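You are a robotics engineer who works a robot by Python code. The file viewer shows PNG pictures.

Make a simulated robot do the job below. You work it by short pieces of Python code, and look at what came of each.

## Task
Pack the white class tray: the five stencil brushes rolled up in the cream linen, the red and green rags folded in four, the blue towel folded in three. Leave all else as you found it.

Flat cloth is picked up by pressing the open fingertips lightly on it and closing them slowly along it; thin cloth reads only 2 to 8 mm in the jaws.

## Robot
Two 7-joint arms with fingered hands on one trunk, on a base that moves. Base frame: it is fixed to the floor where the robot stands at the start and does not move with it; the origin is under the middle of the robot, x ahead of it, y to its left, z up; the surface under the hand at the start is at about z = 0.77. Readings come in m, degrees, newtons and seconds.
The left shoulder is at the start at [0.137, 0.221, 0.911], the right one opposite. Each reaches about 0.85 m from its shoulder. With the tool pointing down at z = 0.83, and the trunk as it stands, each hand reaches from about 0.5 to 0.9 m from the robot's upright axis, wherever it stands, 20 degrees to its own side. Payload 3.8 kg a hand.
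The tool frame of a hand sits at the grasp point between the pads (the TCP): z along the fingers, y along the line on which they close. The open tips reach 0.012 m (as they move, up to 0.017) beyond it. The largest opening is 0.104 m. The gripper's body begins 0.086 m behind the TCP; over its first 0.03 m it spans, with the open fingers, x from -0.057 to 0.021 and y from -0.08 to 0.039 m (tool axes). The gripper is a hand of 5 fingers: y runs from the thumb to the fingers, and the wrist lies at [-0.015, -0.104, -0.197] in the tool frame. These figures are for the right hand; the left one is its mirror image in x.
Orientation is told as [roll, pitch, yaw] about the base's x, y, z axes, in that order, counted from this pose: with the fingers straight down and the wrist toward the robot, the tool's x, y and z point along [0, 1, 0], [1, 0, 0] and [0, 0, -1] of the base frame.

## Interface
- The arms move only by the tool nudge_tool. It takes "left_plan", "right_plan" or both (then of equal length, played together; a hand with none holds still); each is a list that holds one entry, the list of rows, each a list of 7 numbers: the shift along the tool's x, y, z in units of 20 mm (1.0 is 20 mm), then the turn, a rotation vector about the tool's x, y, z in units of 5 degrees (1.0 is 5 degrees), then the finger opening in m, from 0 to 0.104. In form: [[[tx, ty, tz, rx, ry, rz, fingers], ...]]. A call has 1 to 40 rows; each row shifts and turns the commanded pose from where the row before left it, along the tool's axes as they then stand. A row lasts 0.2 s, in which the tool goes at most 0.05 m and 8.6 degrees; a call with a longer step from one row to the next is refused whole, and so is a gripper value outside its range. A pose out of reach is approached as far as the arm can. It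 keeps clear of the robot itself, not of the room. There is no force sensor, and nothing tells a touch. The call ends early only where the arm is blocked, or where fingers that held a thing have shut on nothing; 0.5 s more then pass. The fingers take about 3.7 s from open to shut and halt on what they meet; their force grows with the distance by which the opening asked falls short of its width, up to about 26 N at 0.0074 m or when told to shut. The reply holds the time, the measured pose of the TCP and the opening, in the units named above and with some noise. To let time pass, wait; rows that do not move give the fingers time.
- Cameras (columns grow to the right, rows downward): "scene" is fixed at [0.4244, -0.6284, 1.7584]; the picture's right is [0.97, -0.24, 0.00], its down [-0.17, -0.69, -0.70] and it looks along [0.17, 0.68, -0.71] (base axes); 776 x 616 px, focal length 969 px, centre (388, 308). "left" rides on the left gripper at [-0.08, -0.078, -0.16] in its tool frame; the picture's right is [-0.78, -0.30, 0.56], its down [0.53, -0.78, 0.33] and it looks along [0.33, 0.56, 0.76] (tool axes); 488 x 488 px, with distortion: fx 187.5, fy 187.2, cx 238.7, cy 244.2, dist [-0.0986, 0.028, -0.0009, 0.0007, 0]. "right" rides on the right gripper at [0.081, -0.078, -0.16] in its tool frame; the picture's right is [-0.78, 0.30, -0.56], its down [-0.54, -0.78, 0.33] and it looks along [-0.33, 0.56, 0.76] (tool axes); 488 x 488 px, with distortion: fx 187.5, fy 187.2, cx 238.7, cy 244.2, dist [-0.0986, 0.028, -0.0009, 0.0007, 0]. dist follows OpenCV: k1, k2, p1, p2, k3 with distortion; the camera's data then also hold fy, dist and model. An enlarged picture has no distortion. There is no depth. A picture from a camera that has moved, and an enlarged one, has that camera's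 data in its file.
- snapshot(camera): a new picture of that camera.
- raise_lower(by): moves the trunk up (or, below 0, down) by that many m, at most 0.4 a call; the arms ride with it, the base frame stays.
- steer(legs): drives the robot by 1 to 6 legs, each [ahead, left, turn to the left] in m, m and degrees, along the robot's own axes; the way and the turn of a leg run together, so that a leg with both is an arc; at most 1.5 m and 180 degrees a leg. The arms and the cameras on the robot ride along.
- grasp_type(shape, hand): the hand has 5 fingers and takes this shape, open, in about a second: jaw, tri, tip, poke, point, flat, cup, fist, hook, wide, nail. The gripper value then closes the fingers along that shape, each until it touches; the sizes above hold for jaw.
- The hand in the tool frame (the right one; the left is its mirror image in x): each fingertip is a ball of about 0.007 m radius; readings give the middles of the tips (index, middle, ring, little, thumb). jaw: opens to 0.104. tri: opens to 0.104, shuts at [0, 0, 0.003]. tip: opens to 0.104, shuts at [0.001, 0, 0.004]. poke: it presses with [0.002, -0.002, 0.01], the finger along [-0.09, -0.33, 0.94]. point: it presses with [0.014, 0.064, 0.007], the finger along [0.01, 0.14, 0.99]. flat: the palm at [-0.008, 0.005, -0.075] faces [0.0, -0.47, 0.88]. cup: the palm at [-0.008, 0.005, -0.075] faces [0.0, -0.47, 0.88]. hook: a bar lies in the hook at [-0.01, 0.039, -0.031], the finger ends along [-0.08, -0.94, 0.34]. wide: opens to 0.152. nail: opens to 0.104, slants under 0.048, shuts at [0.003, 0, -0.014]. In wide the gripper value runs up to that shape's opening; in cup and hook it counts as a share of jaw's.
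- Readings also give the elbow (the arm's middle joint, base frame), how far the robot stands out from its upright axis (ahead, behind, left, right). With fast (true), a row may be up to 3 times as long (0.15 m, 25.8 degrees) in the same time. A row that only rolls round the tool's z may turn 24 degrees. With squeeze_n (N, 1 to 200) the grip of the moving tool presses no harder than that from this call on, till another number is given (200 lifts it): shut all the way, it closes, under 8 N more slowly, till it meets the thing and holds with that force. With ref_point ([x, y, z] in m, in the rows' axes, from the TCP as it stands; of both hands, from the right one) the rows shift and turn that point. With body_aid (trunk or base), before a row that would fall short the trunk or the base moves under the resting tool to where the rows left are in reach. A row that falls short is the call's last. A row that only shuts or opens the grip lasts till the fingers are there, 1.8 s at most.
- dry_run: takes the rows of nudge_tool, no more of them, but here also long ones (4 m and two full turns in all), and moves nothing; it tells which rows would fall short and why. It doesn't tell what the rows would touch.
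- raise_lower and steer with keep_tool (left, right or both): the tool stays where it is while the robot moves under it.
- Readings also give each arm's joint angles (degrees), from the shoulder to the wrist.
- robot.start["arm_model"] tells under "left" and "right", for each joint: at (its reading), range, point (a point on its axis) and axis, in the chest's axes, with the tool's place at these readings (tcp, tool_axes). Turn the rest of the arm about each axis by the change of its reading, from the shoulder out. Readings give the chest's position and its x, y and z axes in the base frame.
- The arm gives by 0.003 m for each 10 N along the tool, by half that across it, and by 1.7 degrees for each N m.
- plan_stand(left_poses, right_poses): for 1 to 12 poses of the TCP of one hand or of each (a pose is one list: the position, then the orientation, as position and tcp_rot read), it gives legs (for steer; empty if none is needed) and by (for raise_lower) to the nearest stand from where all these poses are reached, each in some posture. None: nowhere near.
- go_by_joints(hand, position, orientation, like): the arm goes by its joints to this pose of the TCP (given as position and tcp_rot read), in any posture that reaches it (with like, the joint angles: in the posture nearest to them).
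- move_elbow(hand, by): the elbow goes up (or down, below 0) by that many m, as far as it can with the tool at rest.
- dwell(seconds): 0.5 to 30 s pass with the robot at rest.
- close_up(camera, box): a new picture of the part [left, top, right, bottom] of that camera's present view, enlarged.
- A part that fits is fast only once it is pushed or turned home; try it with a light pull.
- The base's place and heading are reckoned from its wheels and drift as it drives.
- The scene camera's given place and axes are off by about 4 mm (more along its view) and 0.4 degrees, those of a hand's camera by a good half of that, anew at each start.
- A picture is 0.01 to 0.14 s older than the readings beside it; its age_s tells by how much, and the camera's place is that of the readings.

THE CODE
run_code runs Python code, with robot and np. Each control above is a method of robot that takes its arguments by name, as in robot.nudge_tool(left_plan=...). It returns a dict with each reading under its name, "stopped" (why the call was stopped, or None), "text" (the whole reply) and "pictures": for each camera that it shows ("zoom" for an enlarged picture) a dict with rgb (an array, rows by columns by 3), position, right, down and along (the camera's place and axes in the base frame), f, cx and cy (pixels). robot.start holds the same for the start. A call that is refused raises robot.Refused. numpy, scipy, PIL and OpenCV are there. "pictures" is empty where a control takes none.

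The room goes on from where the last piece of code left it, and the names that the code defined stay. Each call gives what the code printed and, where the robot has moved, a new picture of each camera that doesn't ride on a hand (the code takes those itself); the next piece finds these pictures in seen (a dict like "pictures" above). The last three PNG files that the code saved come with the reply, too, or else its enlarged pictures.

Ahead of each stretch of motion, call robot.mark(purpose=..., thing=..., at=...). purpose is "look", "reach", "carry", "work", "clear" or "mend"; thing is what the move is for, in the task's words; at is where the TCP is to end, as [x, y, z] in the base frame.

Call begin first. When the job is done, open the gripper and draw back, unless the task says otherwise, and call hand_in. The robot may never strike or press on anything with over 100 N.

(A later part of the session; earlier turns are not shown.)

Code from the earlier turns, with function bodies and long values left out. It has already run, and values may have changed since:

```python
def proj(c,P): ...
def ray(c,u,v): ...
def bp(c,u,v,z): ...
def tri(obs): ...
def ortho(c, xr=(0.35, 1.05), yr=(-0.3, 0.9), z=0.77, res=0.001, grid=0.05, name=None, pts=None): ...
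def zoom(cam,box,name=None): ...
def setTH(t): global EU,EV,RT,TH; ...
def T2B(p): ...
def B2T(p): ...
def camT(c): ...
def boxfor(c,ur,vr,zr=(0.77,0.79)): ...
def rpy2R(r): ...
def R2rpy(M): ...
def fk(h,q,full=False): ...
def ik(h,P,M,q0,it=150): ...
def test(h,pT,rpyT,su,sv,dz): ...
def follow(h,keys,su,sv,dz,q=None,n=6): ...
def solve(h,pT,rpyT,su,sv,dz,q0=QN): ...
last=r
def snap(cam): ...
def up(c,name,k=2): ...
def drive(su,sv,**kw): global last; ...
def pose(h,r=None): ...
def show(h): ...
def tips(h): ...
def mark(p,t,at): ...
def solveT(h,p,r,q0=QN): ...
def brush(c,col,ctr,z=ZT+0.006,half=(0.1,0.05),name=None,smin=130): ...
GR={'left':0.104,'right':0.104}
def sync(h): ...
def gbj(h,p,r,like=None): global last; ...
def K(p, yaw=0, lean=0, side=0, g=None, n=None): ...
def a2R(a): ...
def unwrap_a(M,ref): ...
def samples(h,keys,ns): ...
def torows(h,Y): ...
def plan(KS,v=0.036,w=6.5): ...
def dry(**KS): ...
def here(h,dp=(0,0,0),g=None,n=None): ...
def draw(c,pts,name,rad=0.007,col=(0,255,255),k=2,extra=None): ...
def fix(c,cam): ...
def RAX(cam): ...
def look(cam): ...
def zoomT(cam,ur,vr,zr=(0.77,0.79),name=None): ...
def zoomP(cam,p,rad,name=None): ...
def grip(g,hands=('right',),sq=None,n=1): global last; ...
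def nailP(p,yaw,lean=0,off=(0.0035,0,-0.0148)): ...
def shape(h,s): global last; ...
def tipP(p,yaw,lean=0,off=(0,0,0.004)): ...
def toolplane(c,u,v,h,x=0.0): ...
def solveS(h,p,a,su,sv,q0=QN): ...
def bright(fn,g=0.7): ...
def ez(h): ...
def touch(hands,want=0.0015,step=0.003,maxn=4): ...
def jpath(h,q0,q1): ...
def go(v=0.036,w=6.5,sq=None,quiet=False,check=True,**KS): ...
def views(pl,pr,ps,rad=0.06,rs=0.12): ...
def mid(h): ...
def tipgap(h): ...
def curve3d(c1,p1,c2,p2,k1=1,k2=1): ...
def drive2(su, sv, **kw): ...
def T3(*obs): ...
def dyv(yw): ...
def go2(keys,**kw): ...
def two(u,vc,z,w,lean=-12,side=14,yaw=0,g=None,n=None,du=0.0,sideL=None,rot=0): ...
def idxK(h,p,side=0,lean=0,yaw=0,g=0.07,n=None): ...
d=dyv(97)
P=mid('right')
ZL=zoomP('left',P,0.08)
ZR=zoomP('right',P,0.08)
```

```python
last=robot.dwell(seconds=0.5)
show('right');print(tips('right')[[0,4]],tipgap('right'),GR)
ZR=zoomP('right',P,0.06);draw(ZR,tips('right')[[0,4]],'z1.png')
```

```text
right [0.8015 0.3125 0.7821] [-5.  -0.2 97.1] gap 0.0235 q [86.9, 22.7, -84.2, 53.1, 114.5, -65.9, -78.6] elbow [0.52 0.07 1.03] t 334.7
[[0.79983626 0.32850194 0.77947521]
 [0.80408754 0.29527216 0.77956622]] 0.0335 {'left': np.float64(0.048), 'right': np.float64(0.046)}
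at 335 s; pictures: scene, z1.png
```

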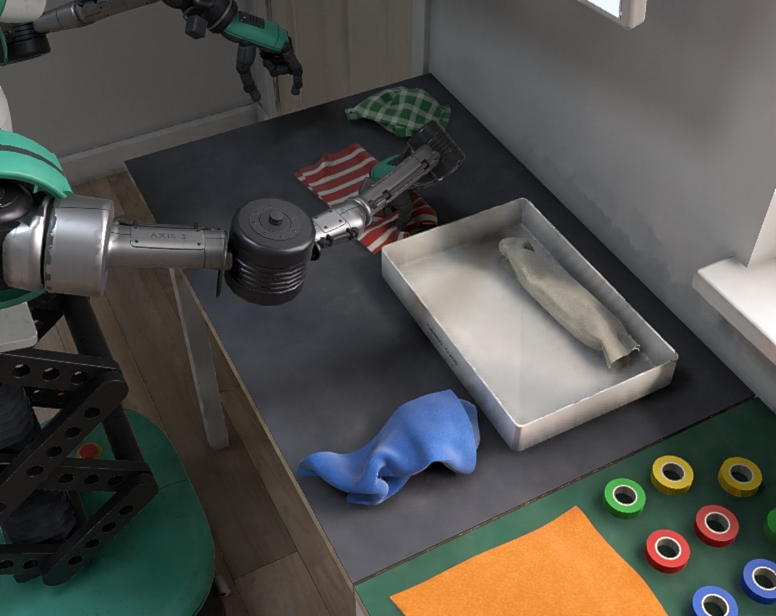

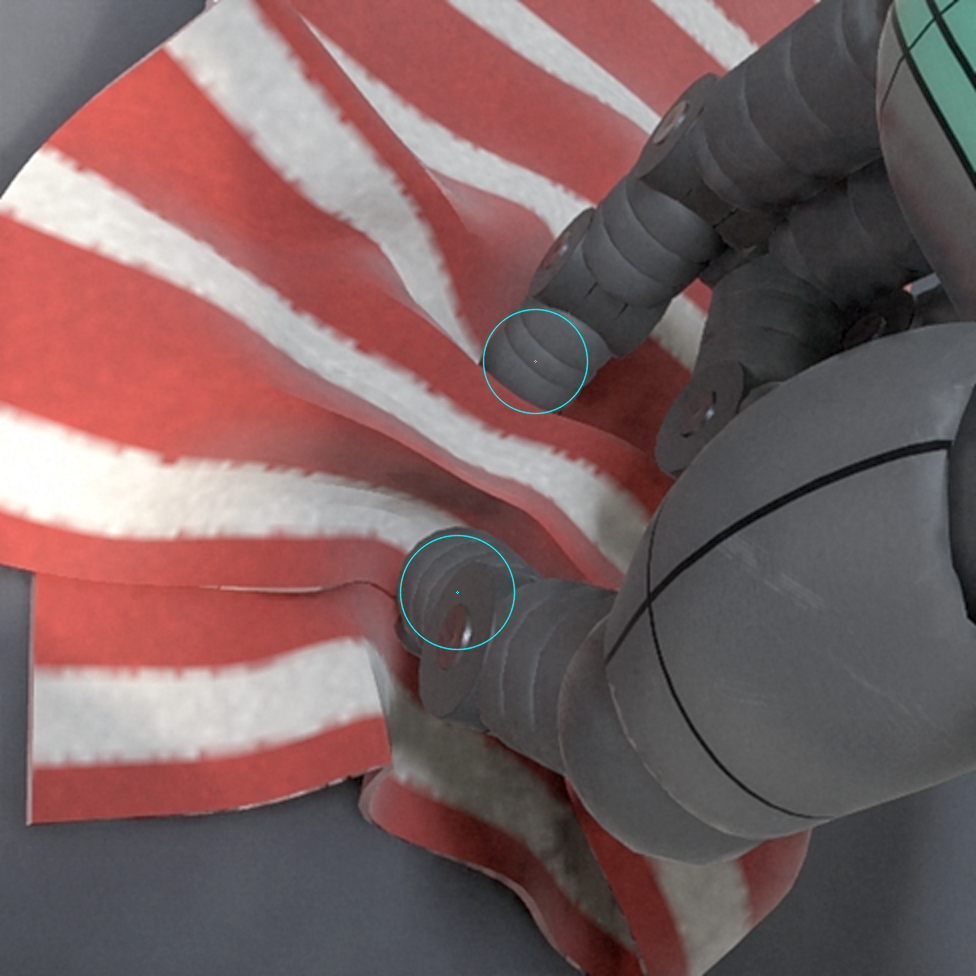

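```python
go(right=[here('right',(0,-0.002,0.001),g=0.05,n=2),here('right',(0.001,-0.006,0.0012),g=0.056,n=4),here('right',(0.001,-0.004,0.02),g=0.056,n=2),K((0.77,0.32,0.87),side=-5,yaw=75,g=0.05)])
HL=look('left');HR=look('right')
ZL=zoomP('left',(0.79,0.33,0.775),0.11);up(ZL,'z0.png');bright('z0.png')
ZR=zoomP('right',(0.79,0.32,0.775),0.11);up(ZR,'z1.png');bright('z1.png')
ortho(HL,(0.68,0.90),(0.20,0.56),z=0.777,res=0.0004,name='z2.png')
```

```text
right [0.7698 0.32   0.8702] [-5.   0.1 75.1] gap 0.0503 q [97.6, 37.4, -89.3, 84.3, 103.2, -53.9, -35.4] elbow [0.49 0.   1.08] t 337.8
   err mm [-0.2  0.   0.2] rows 12
at 338 s; pictures: scene, z0.png, z1.png, z2.png
```

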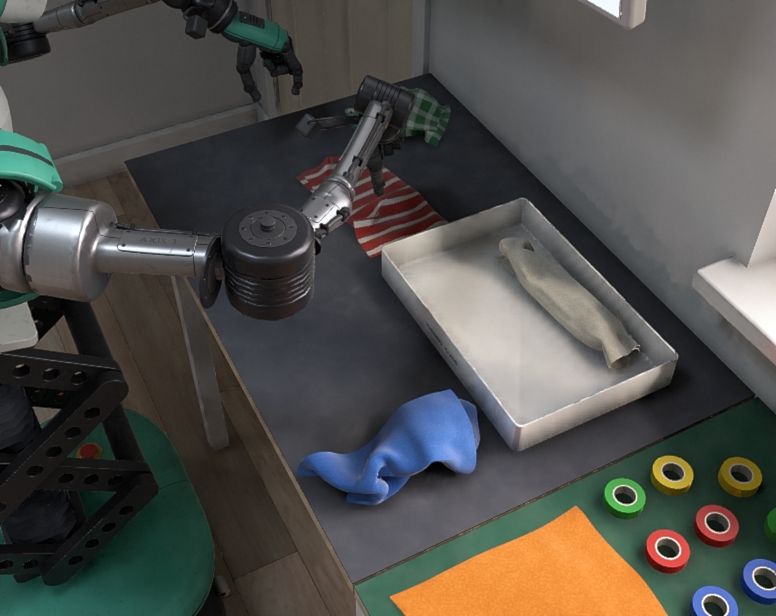

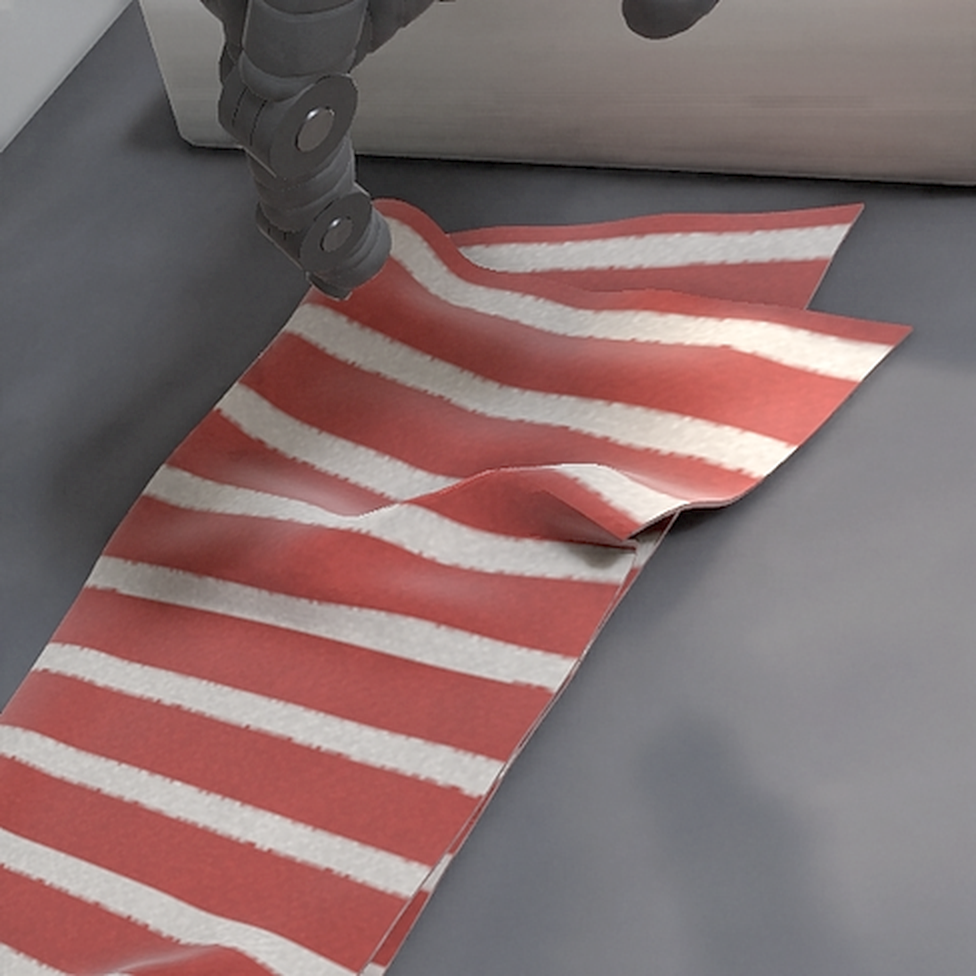

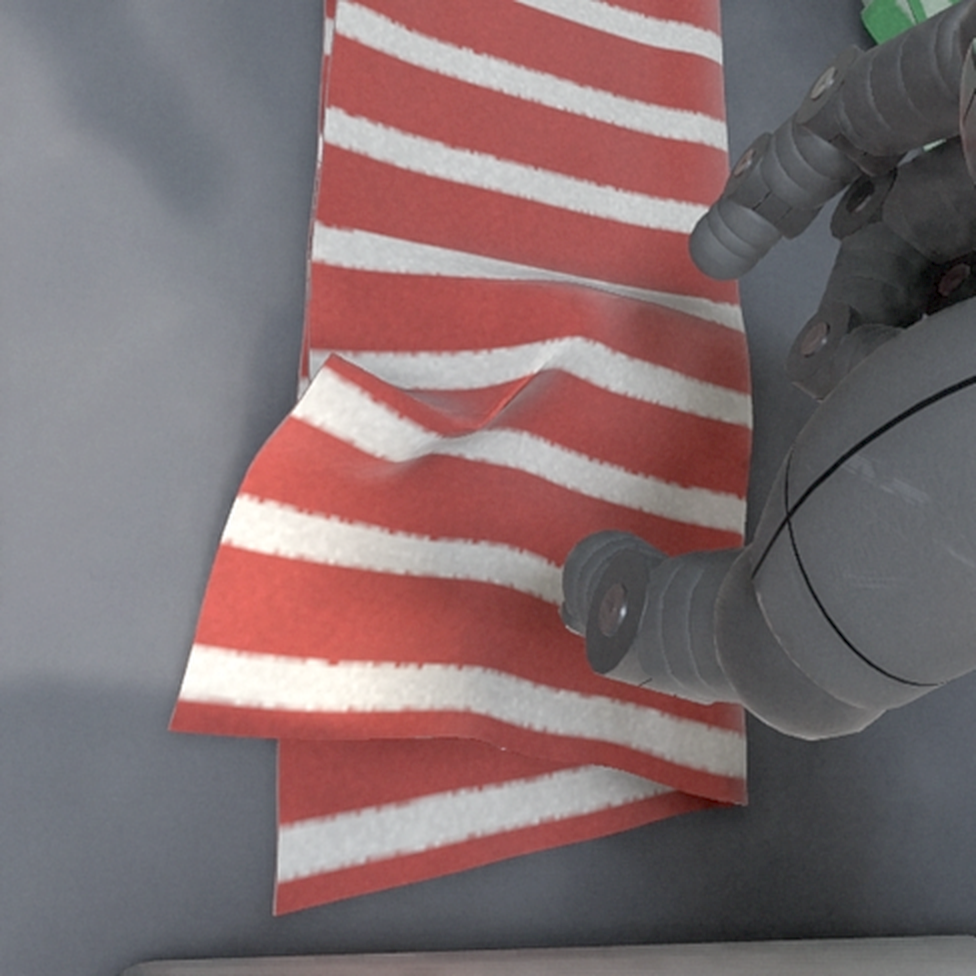

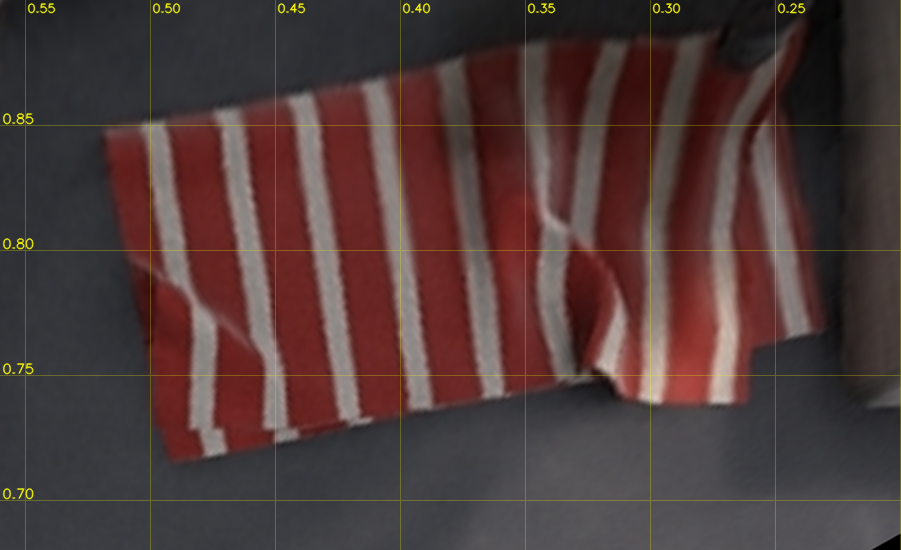

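```python
HS=look('scene')
print('wall foot',bp(HS,60,175,0.0).round(2),bp(HS,120,163,0.0).round(2))
ortho(HR,(0.68,0.90),(0.20,0.56),z=0.769,res=0.0004,name='z1.png')
for p,a in [((0.78,0.488,0.78),(6,0,11)),((0.80,0.2,1.07),(0,-15,0)),((0.81,-0.13,0.89),(0,-10,0)),((0.81,0.0,0.79),(0,0,0))]:
    print(p,solveT('right',p,a))
print(solveT('left',(0.77,0.69,0.92),(-5,-8,-30)))
```

```text
wall foot [0.45 1.76 0.  ] [0.63 1.74 0.  ]
(0.78, 0.488, 0.78) (array([ 77.,   6., -78.,  73.,  36., -66.,  61.]), 0, 29, array([0.52, 0.15, 0.98]))
(0.8, 0.2, 1.07) (array([106.,  51., -73., 105.,  57., -77.,  53.]), 0, 38, array([ 0.45, -0.05,  1.12]))
(0.81, -0.13, 0.89) (array([ 65.,  72., -48.,  77.,  78., -47.,  -0.]), 0, 67, array([ 0.35, -0.12,  1.05]))
(0.81, 0.0, 0.79) (array([ 65.,  61., -59.,  83.,  60., -52.,  23.]), 0, 61, array([ 0.39, -0.09,  1.01]))
(array([ 64.,  69., -43.,  95.,  92., -58., -12.]), 0, 49, array([0.36, 0.86, 1.04]))
at 338 s; pictures: z1.png
```

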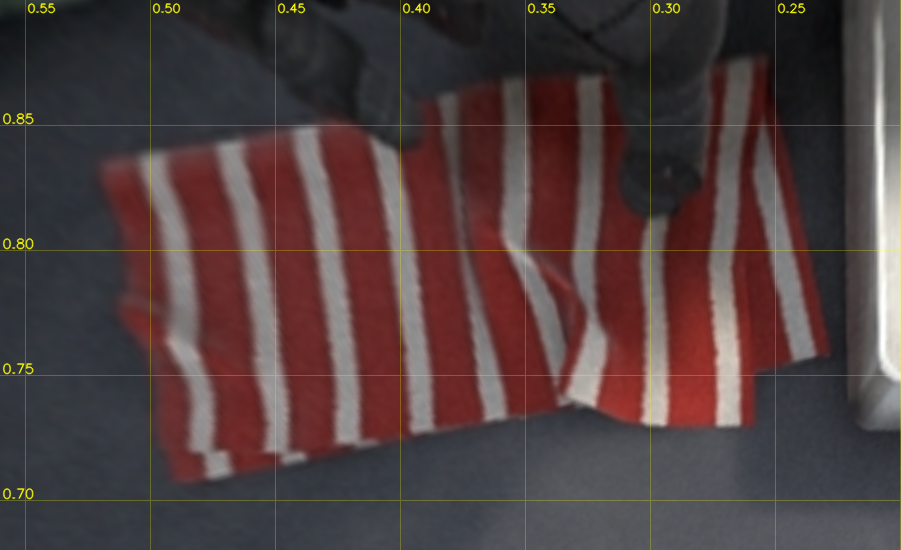

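```python
mark('reach','red rag',(0.775,0.487,0.78))
go(right=[K((0.772,0.41,0.86),side=-1,yaw=40,g=0.05),K((0.775,0.485,0.82),side=2,yaw=12,g=0.05),K((0.775,0.487,0.795),side=2,yaw=11,g=0.05),K((0.775,0.487,0.779),side=2,yaw=11,g=0.05,n=2)],
   left=[K((0.75,0.65,0.915),side=-4,lean=-7,yaw=-26,g=0.048),K((0.77,0.70,0.92),side=-5,lean=-8,yaw=-30,g=0.048),K((0.77,0.70,0.92),side=-5,lean=-8,yaw=-30,g=0.048),K((0.77,0.70,0.92),side=-5,lean=-8,yaw=-30,g=0.048)])
touch(('right',),want=0.003)
print(tips('right')[[0,4]])
P=mid('right');views(P,P,P,0.08,0.1)
```

```text
right [0.7742 0.4877 0.7807] [ 2.   0.  11.4] gap 0.0503 q [97.0, 4.4, -105.1, 73.4, 53.8, -56.6, 74.5] elbow [0.54 0.16 1.07] t 341.0
   err mm [-0.8  0.7  1.7] rows 14
left [0.7699 0.7008 0.919 ] [ -5.   -8.1 -29.8] gap 0.0473 q [48.0, 58.3, -18.2, 93.6, 80.8, -69.8, -14.4] elbow [0.37 0.84 0.98] t 341.0
   err mm [-0.1  0.8 -1. ] rows 14
right touch z [0.7742 0.4877 0.7807] e 1.7
[[0.80598616 0.49415207 0.77589943]
 [0.74227491 0.48178059 0.7785153 ]]
at 341 s; pictures: scene, z0.png, z1.png, z2.png
```

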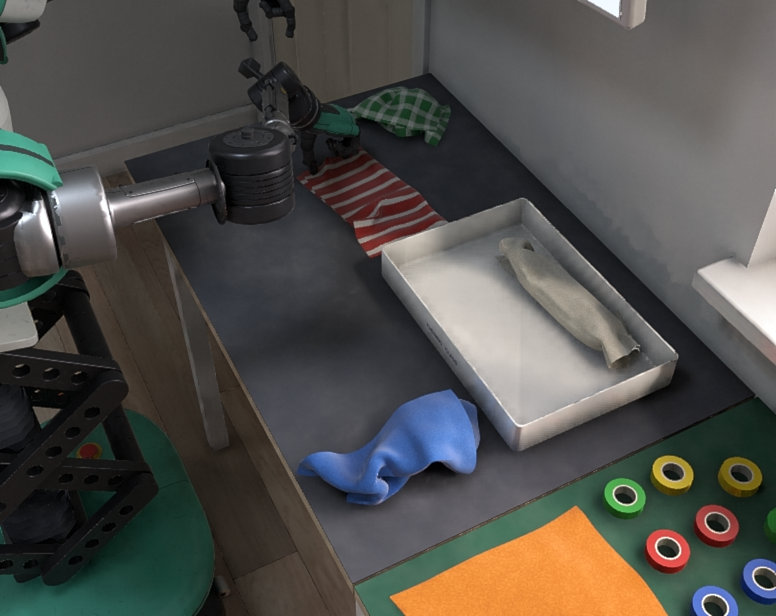

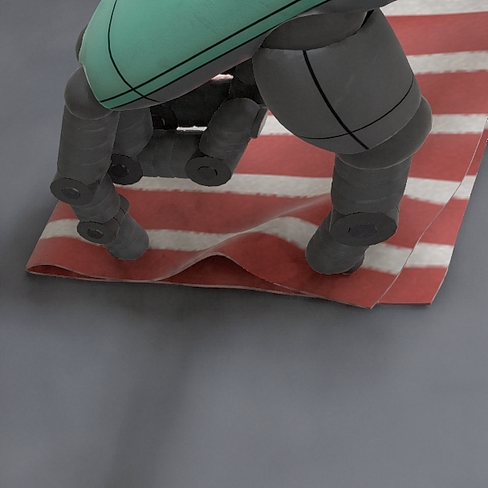

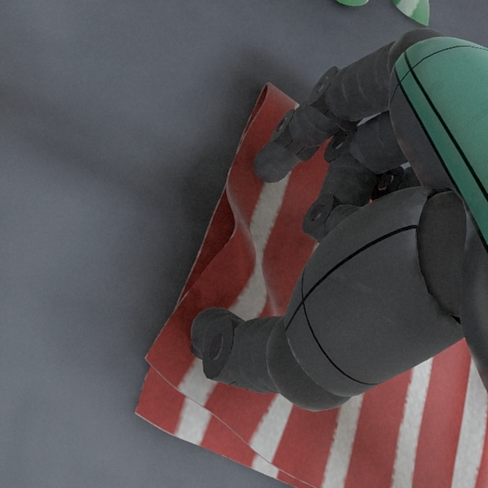

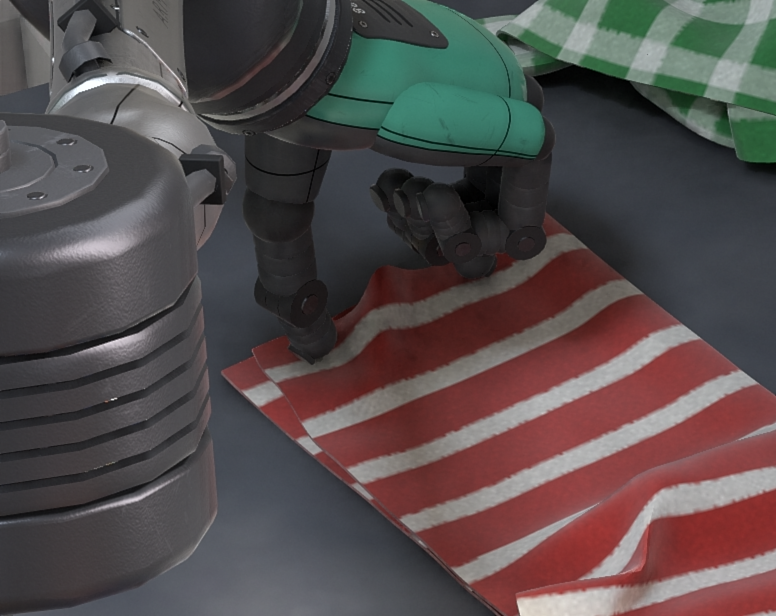

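```python
go(right=[here('right',(0,0,-0.0015),g=0.05,n=1),here('right',(0,0,-0.0015),g=0.02,n=8)],sq=14)
print(tips('right')[[0,4]],tipgap('right'))
P=mid('right');views(P,P,None,0.06,0.1)
```

```text
right [0.7745 0.4881 0.7798] [ 2.  -0.2 11.4] gap 0.018 q [96.9, 4.4, -105.2, 73.4, 53.4, -56.5, 74.7] elbow [0.54 0.16 1.07] t 344.4
   err mm [-0.5  1.1  2.3] rows 9
[[0.7879403  0.49187948 0.77668539]
 [0.76413949 0.48695736 0.77779634]] 0.0243
at 345 s; pictures: scene, z0.png, z1.png
```

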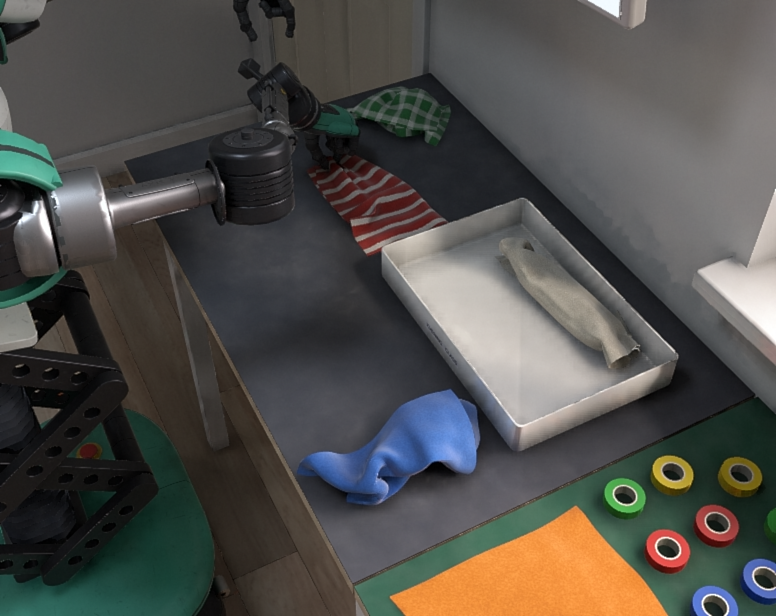

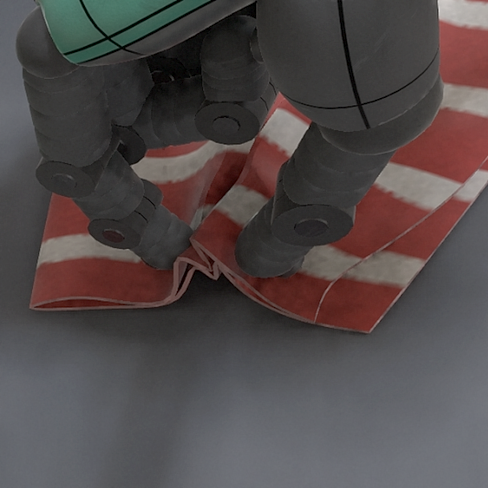

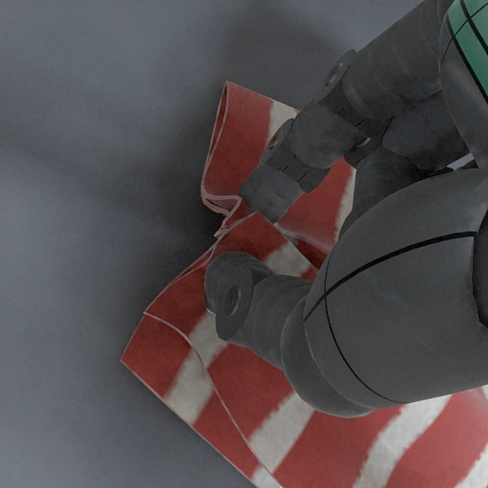

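```python
go(right=[here('right',(0,0,0.0005),g=0.0,n=5)],sq=14)
print(tipgap('right'))
mark('carry','red rag',(0.81,0.0,0.80))
go(right=[here('right',(0,-0.001,0.012),n=2),here('right',(0.002,-0.012,0.045),n=3)])
print(tips('right')[[0,4]],tipgap('right'))
P=mid('right');views(P,P,P,0.08,0.12)
```

```text
right [0.7745 0.4877 0.7801] [ 2.  -0.2 11.4] gap 0.0133 q [96.9, 4.4, -105.1, 73.4, 53.4, -56.6, 74.7] elbow [0.54 0.16 1.07] t 346.3
   err mm [-0.5  0.7  2.1] rows 5
0.0186
right [0.7759 0.4755 0.8233] [ 2.   0.  11.4] gap 0.0126 q [101.2, 7.9, -103.1, 77.9, 57.4, -59.4, 72.5] elbow [0.54 0.14 1.09] t 347.8
   err mm [-1.1  0.5  0.3] rows 5
[[0.78587752 0.4784375  0.82032975]
 [0.76681058 0.4743423  0.82212167]] 0.0196
at 348 s; pictures: scene, z0.png, z1.png, z2.png
```

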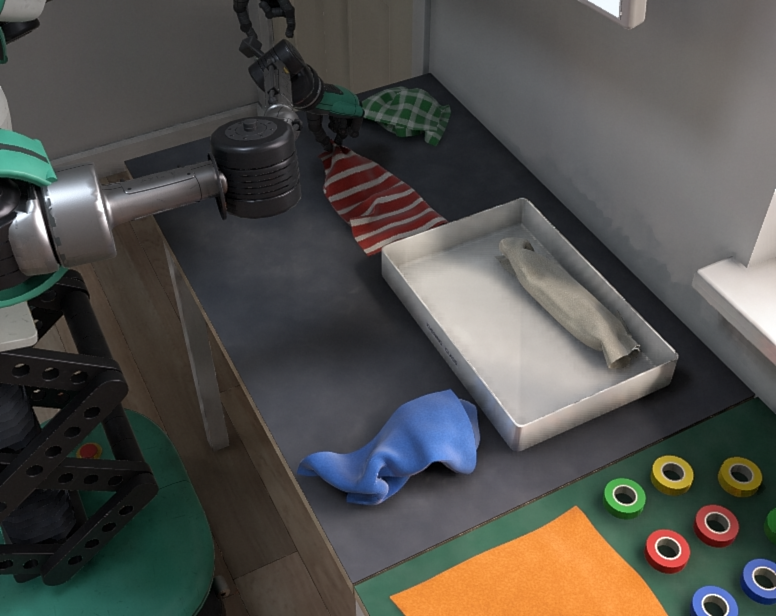

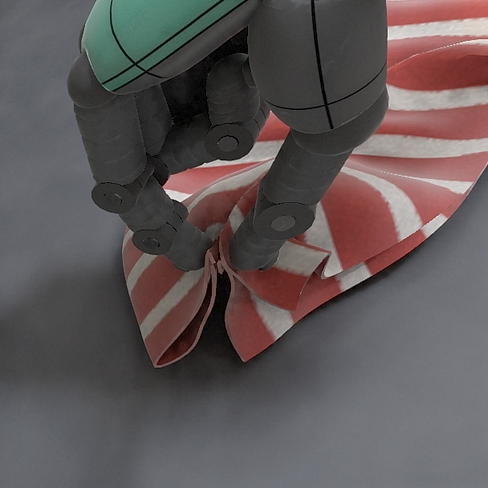

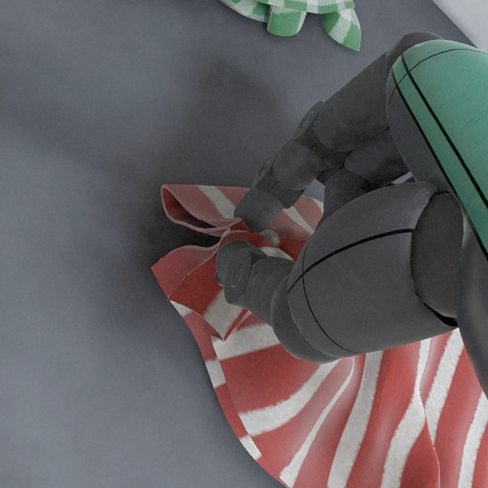

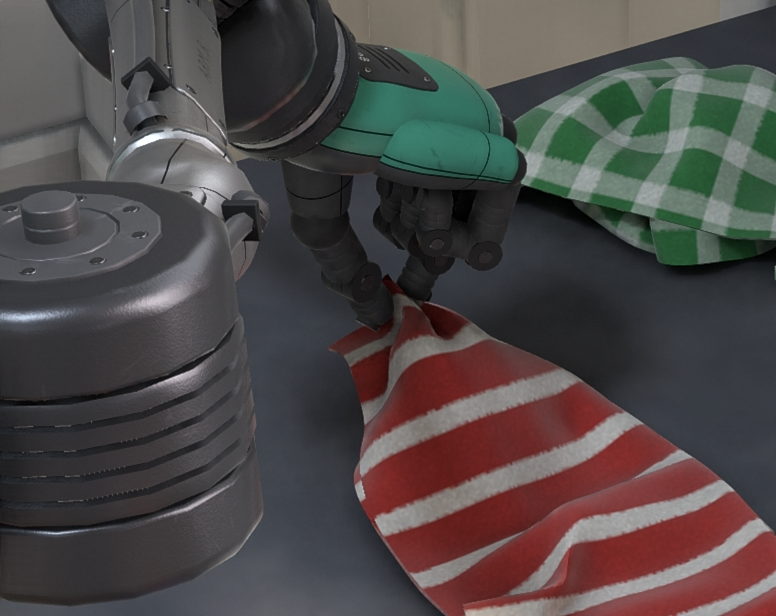

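```python
go(right=[K((0.783,0.452,0.90),side=10,lean=-2,yaw=8),K((0.795,0.41,1.0),side=16,lean=-6,yaw=4),K((0.805,0.34,1.095),side=18,lean=-10,yaw=0)],v=0.022)
print(tipgap('right'))
ZL=zoomP('left',(0.805,0.34,0.97),0.17);up(ZL,'z0.png');bright('z0.png')
ZR=zoomP('right',(0.805,0.34,0.97),0.15);up(ZR,'z1.png');bright('z1.png')
ZS=zoomP('scene',(0.805,0.34,0.97),0.17,'z2.png')
```

```text
right [0.8039 0.3397 1.0947] [ 18.1 -10.   -0. ] gap 0.0119 q [118.6, 36.8, -85.9, 94.5, 71.7, -65.2, 68.2] elbow [0.48 0.   1.18] t 351.4
   err mm [-1.1 -0.3 -0.3] rows 15
0.0187
at 353 s; pictures: scene, z0.png, z1.png, z2.png
```

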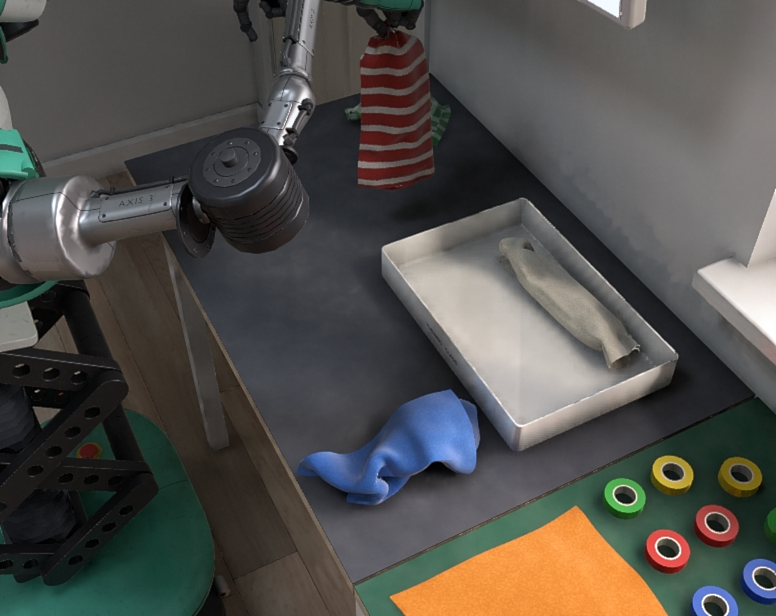

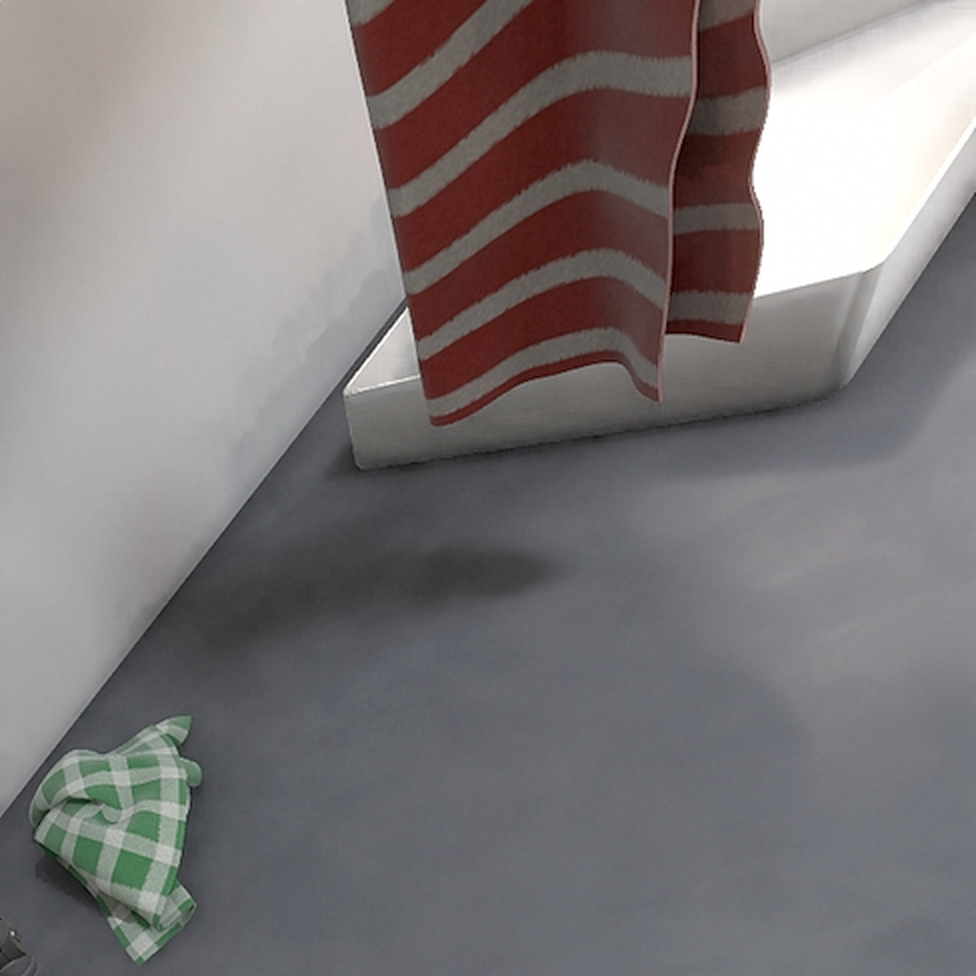

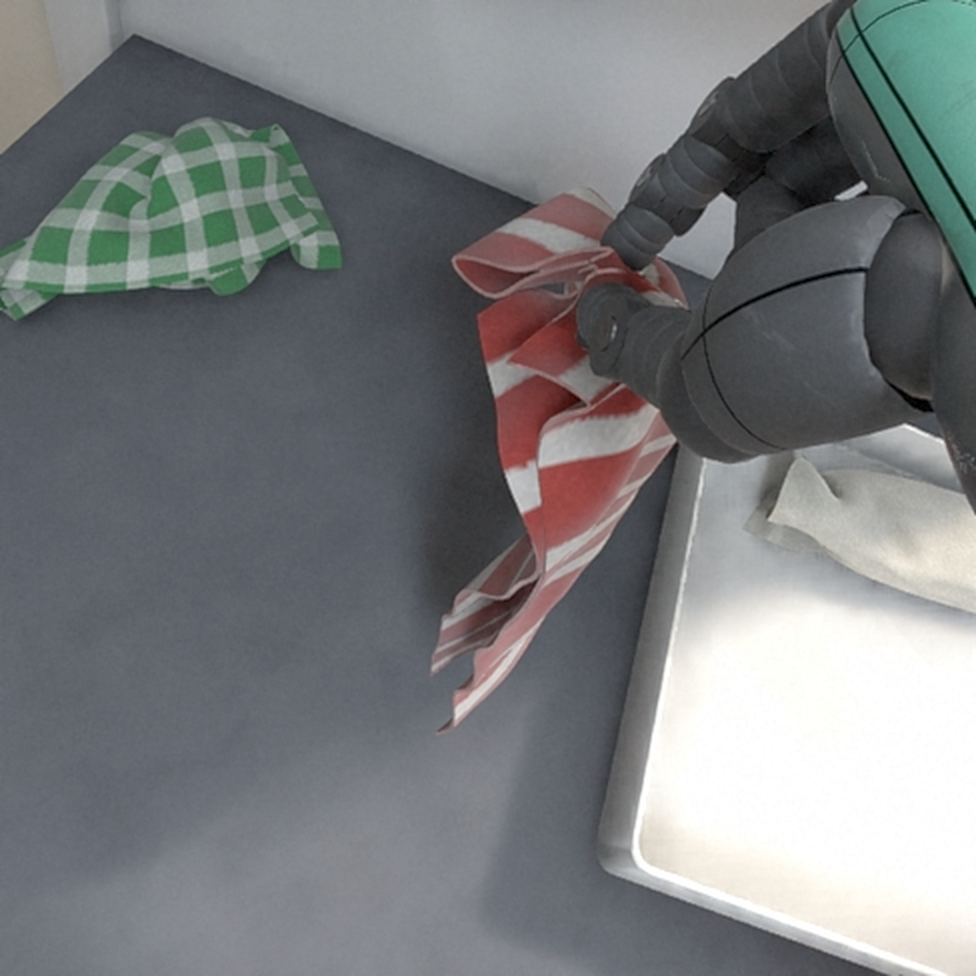

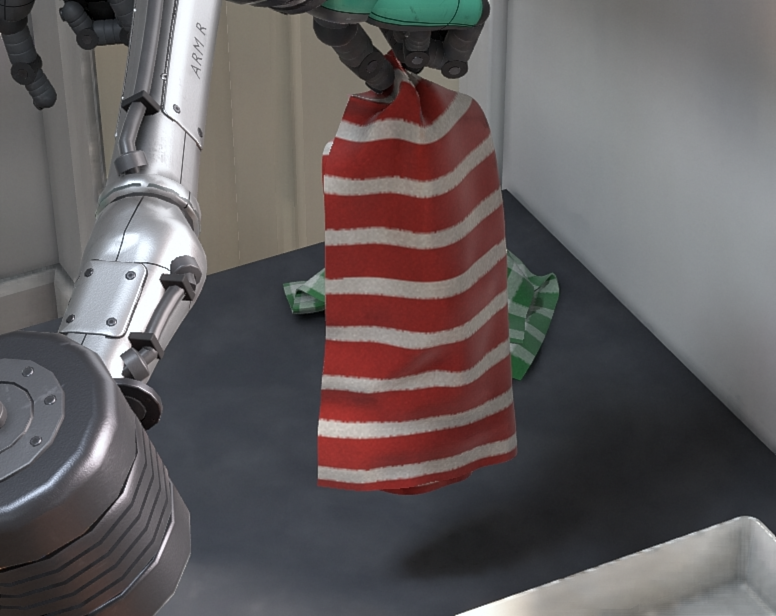

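```python
print('b',*T3((ZL,742,341,2),(ZR,440,733,2),(ZS,318,487,1)))
print('b',*T3((ZL,742,341,2),(ZS,318,487,1)))
print('crease',*T3((ZL,433,425,2),(ZS,517,453,1)))
print('c',*T3((ZL,660,402,2),(ZR,432,674,2)))
HS=look('scene');HR=look('right')
ortho(HS,(0.68,1.02),(-0.2,0.26),z=0.774,res=0.0005,name='z0.png')
ortho(HS,(0.68,1.02),(-0.2,0.26),z=0.829,res=0.0005,name='z1.png')
```

```text
b [0.7458 0.3167 0.8628] [0.0032 0.0038 0.0007]
b [0.7479 0.317  0.8626] [0.0013 0.0013]
crease [0.8724 0.3084 0.8483] [0.0004 0.0004]
c [0.7645 0.3269 0.8515] [0.0043 0.0043]
at 353 s; pictures: z0.png, z1.png
```

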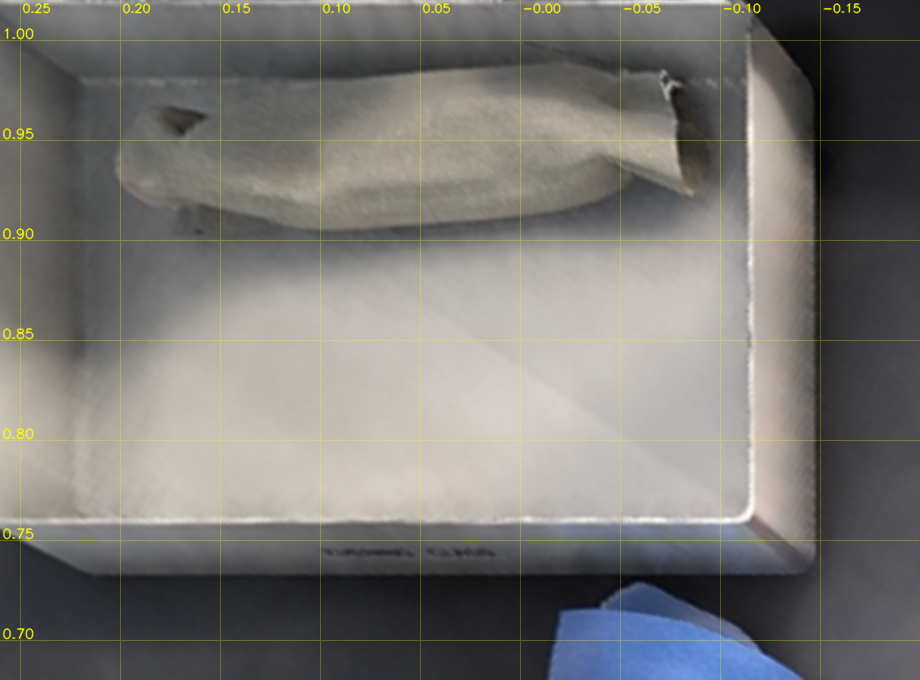

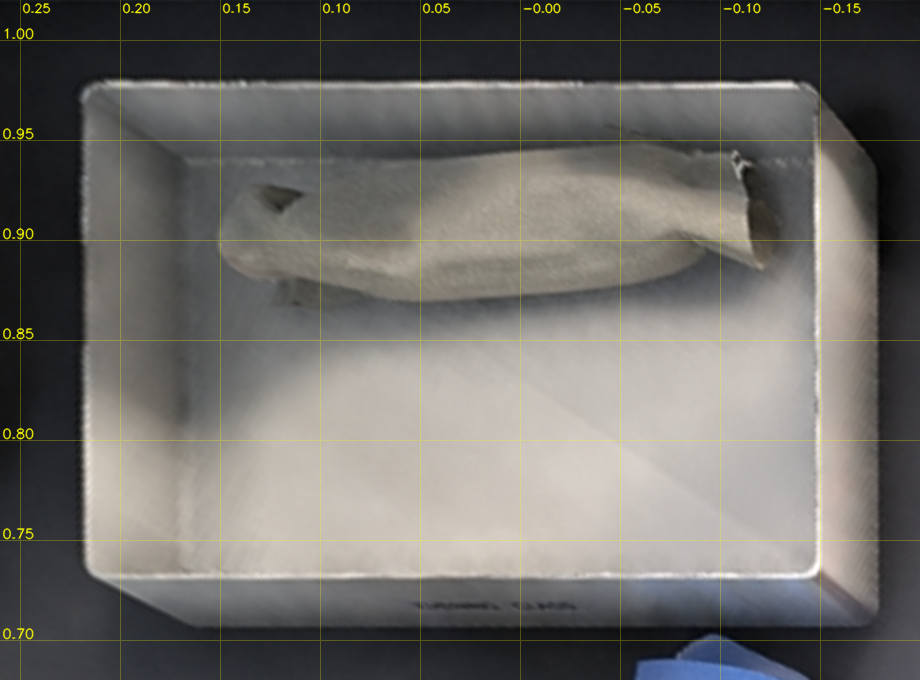

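```python
mark('carry','red rag',(0.814,-0.09,0.915))
go(right=[K((0.812,0.21,1.095),side=16,lean=-10,yaw=2),K((0.814,0.145,1.04),side=14,lean=-10,yaw=2),K((0.814,0.075,0.985),side=12,lean=-9,yaw=2),K((0.814,-0.005,0.94),side=10,lean=-8,yaw=1),K((0.814,-0.09,0.915),side=8,lean=-7,yaw=0)],v=0.024)
print(tipgap('right'))
ZL=zoomP('left',(0.81,0.0,0.84),0.17);up(ZL,'z0.png');bright('z0.png')
HR=look('right');up(HR,'z1.png')
ZS=zoomP('scene',(0.81,0.0,0.83),0.17,'z2.png')
```

```text
right [ 0.8142 -0.09    0.9141] [ 8.  -6.8 -0. ] gap 0.0119 q [100.3, 73.1, -89.0, 75.6, 96.3, -45.7, 1.9] elbow [ 0.36 -0.11  1.1 ] t 357.9
   err mm [ 0.2 -0.  -0.9] rows 22
0.0182
at 358 s; pictures: scene, z0.png, z1.png, z2.png
```

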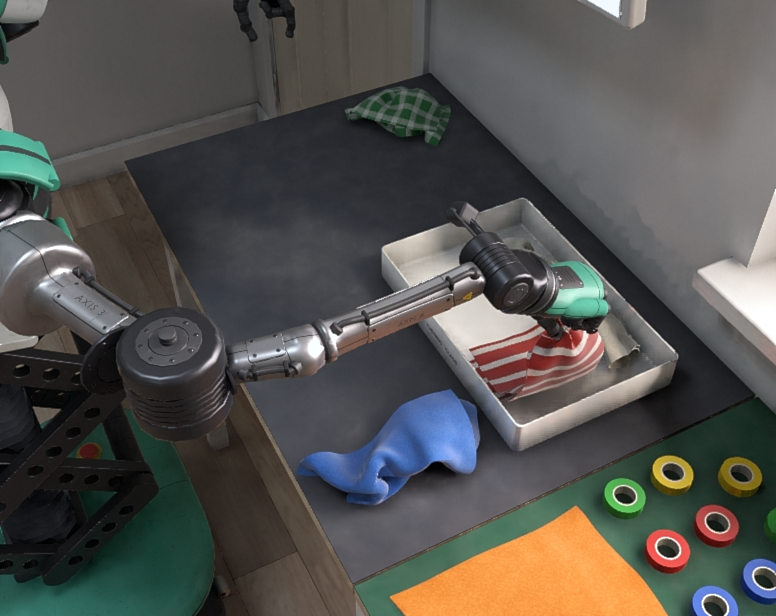

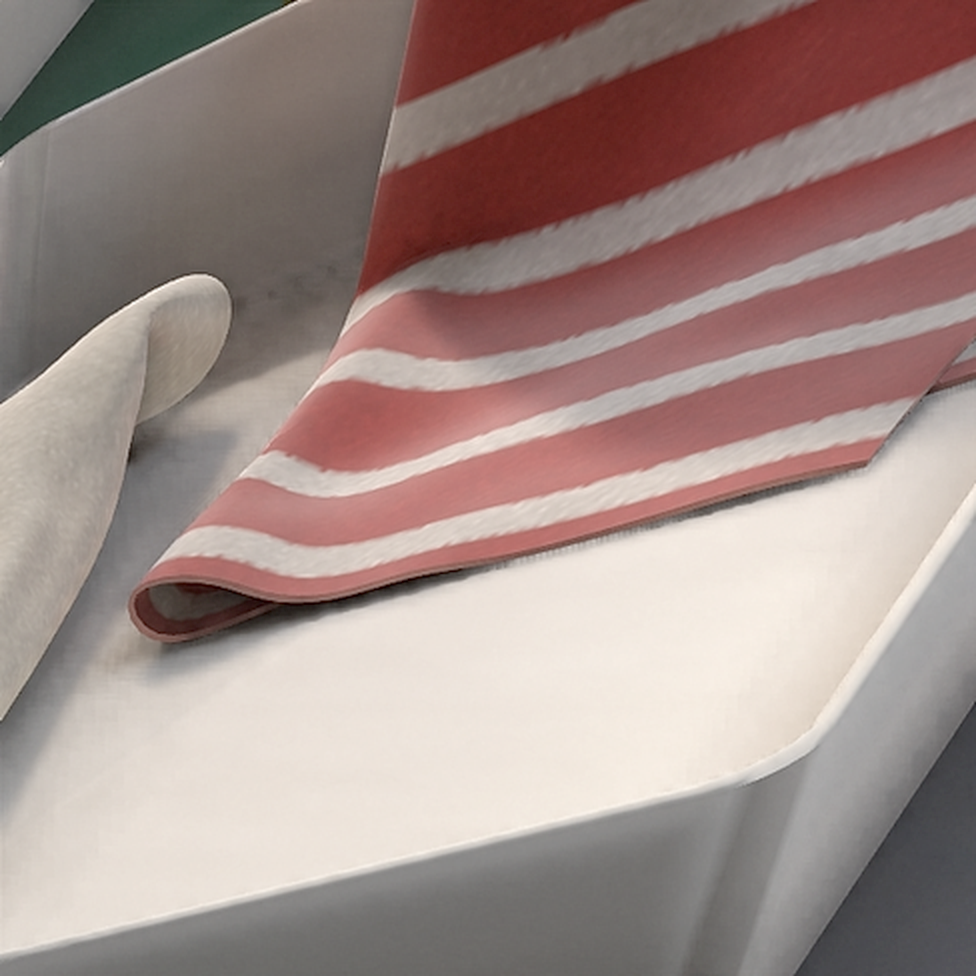

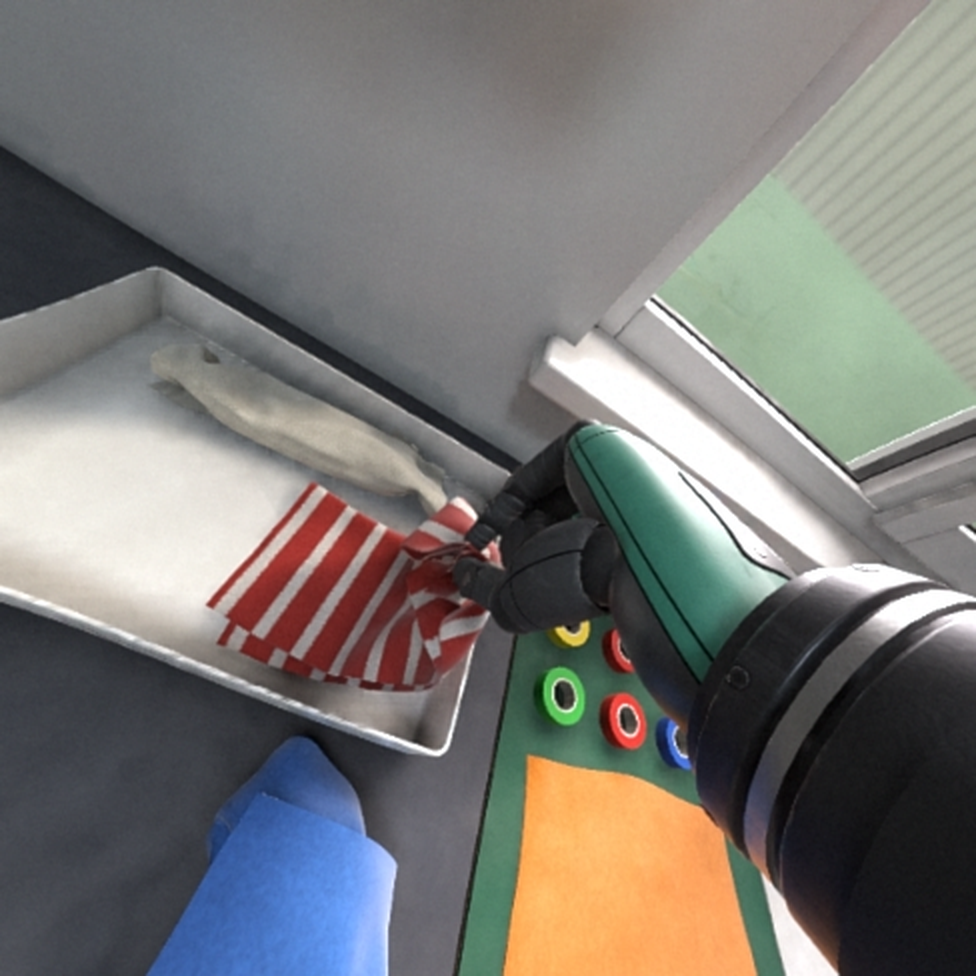

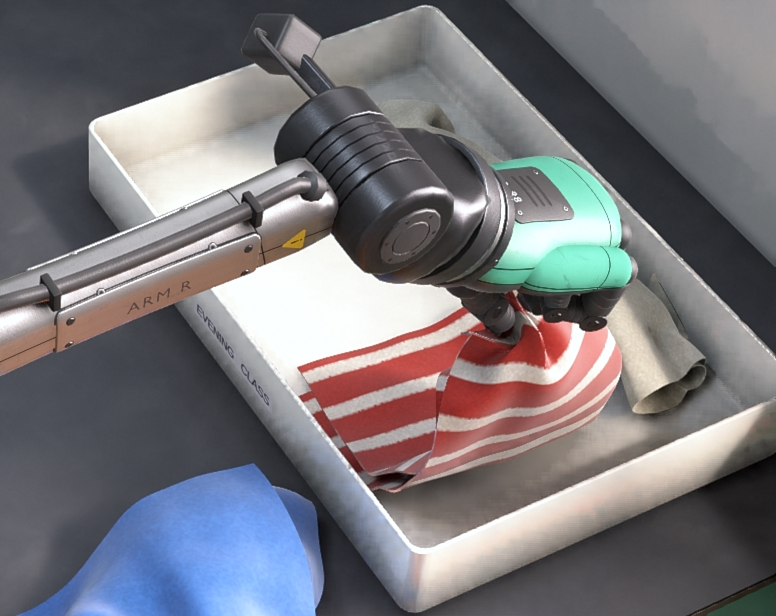

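```python
print('c',bp(ZS,299,368,0.777).round(3),bp(HR,207/2,605/2,0.774).round(3))
print('b',bp(HR,219/2,641/2,0.772).round(3))
print('crease',bp(HR,315/2,485/2,0.785).round(3))
ortho(HR,(0.70,0.95),(-0.17,0.12),z=0.773,res=0.0004,name='z0.png')
ortho(ZS,(0.70,0.95),(-0.17,0.12),z=0.776,res=0.0004,name='z1.png')
```

```text
c [0.771 0.026 0.777] [0.769 0.031 0.774]
b [0.752 0.012 0.772]
crease [0.884 0.016 0.785]
at 358 s; pictures: z0.png, z1.png
```

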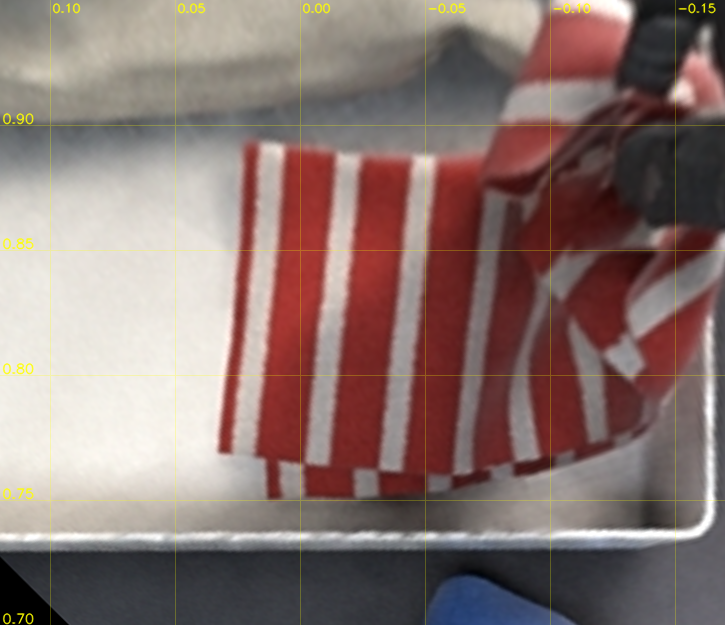

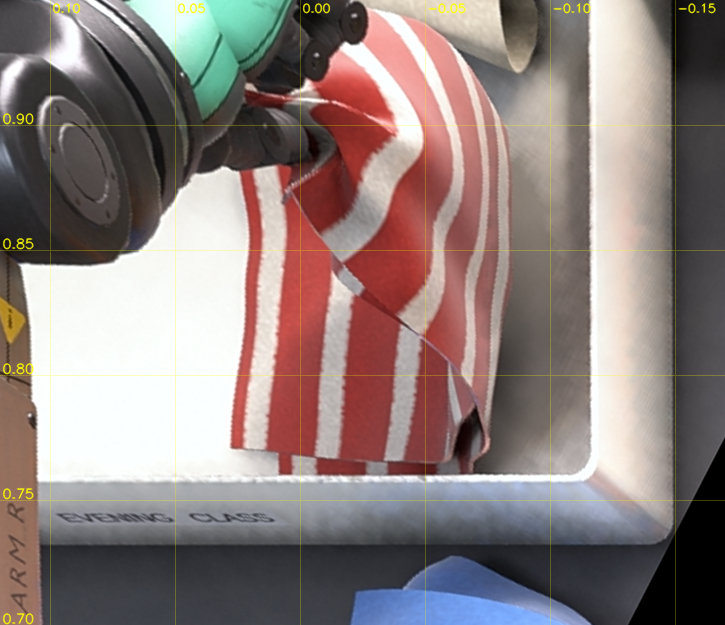

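```python
mark('work','red rag',(0.828,-0.02,0.79))
go(right=[K((0.817,-0.116,0.912),side=6,lean=-6,yaw=-1),K((0.82,-0.112,0.885),side=4,lean=-5,yaw=-2),K((0.824,-0.08,0.86),side=2,lean=-3,yaw=-3),K((0.827,-0.045,0.828),side=0,lean=-1,yaw=-4)],v=0.013)
print(tipgap('right'))
ZL=zoomP('left',(0.82,-0.03,0.80),0.11);up(ZL,'z0.png');bright('z0.png')
ZR=zoomP('right',(0.82,-0.04,0.79),0.11);up(ZR,'z1.png');bright('z1.png')
ZS=zoomP('scene',(0.82,-0.05,0.80),0.11,'z2.png')
```

```text
right [ 0.8274 -0.0454  0.8268] [-0.1 -1.2 -3.7] gap 0.0116 q [97.5, 64.5, -97.1, 77.4, 75.6, -43.1, 24.2] elbow [ 0.4  -0.1   1.08] t 361.4
   err mm [ 0.4 -0.4 -1.2] rows 14
0.0182
at 361 s; pictures: scene, z0.png, z1.png, z2.png
```

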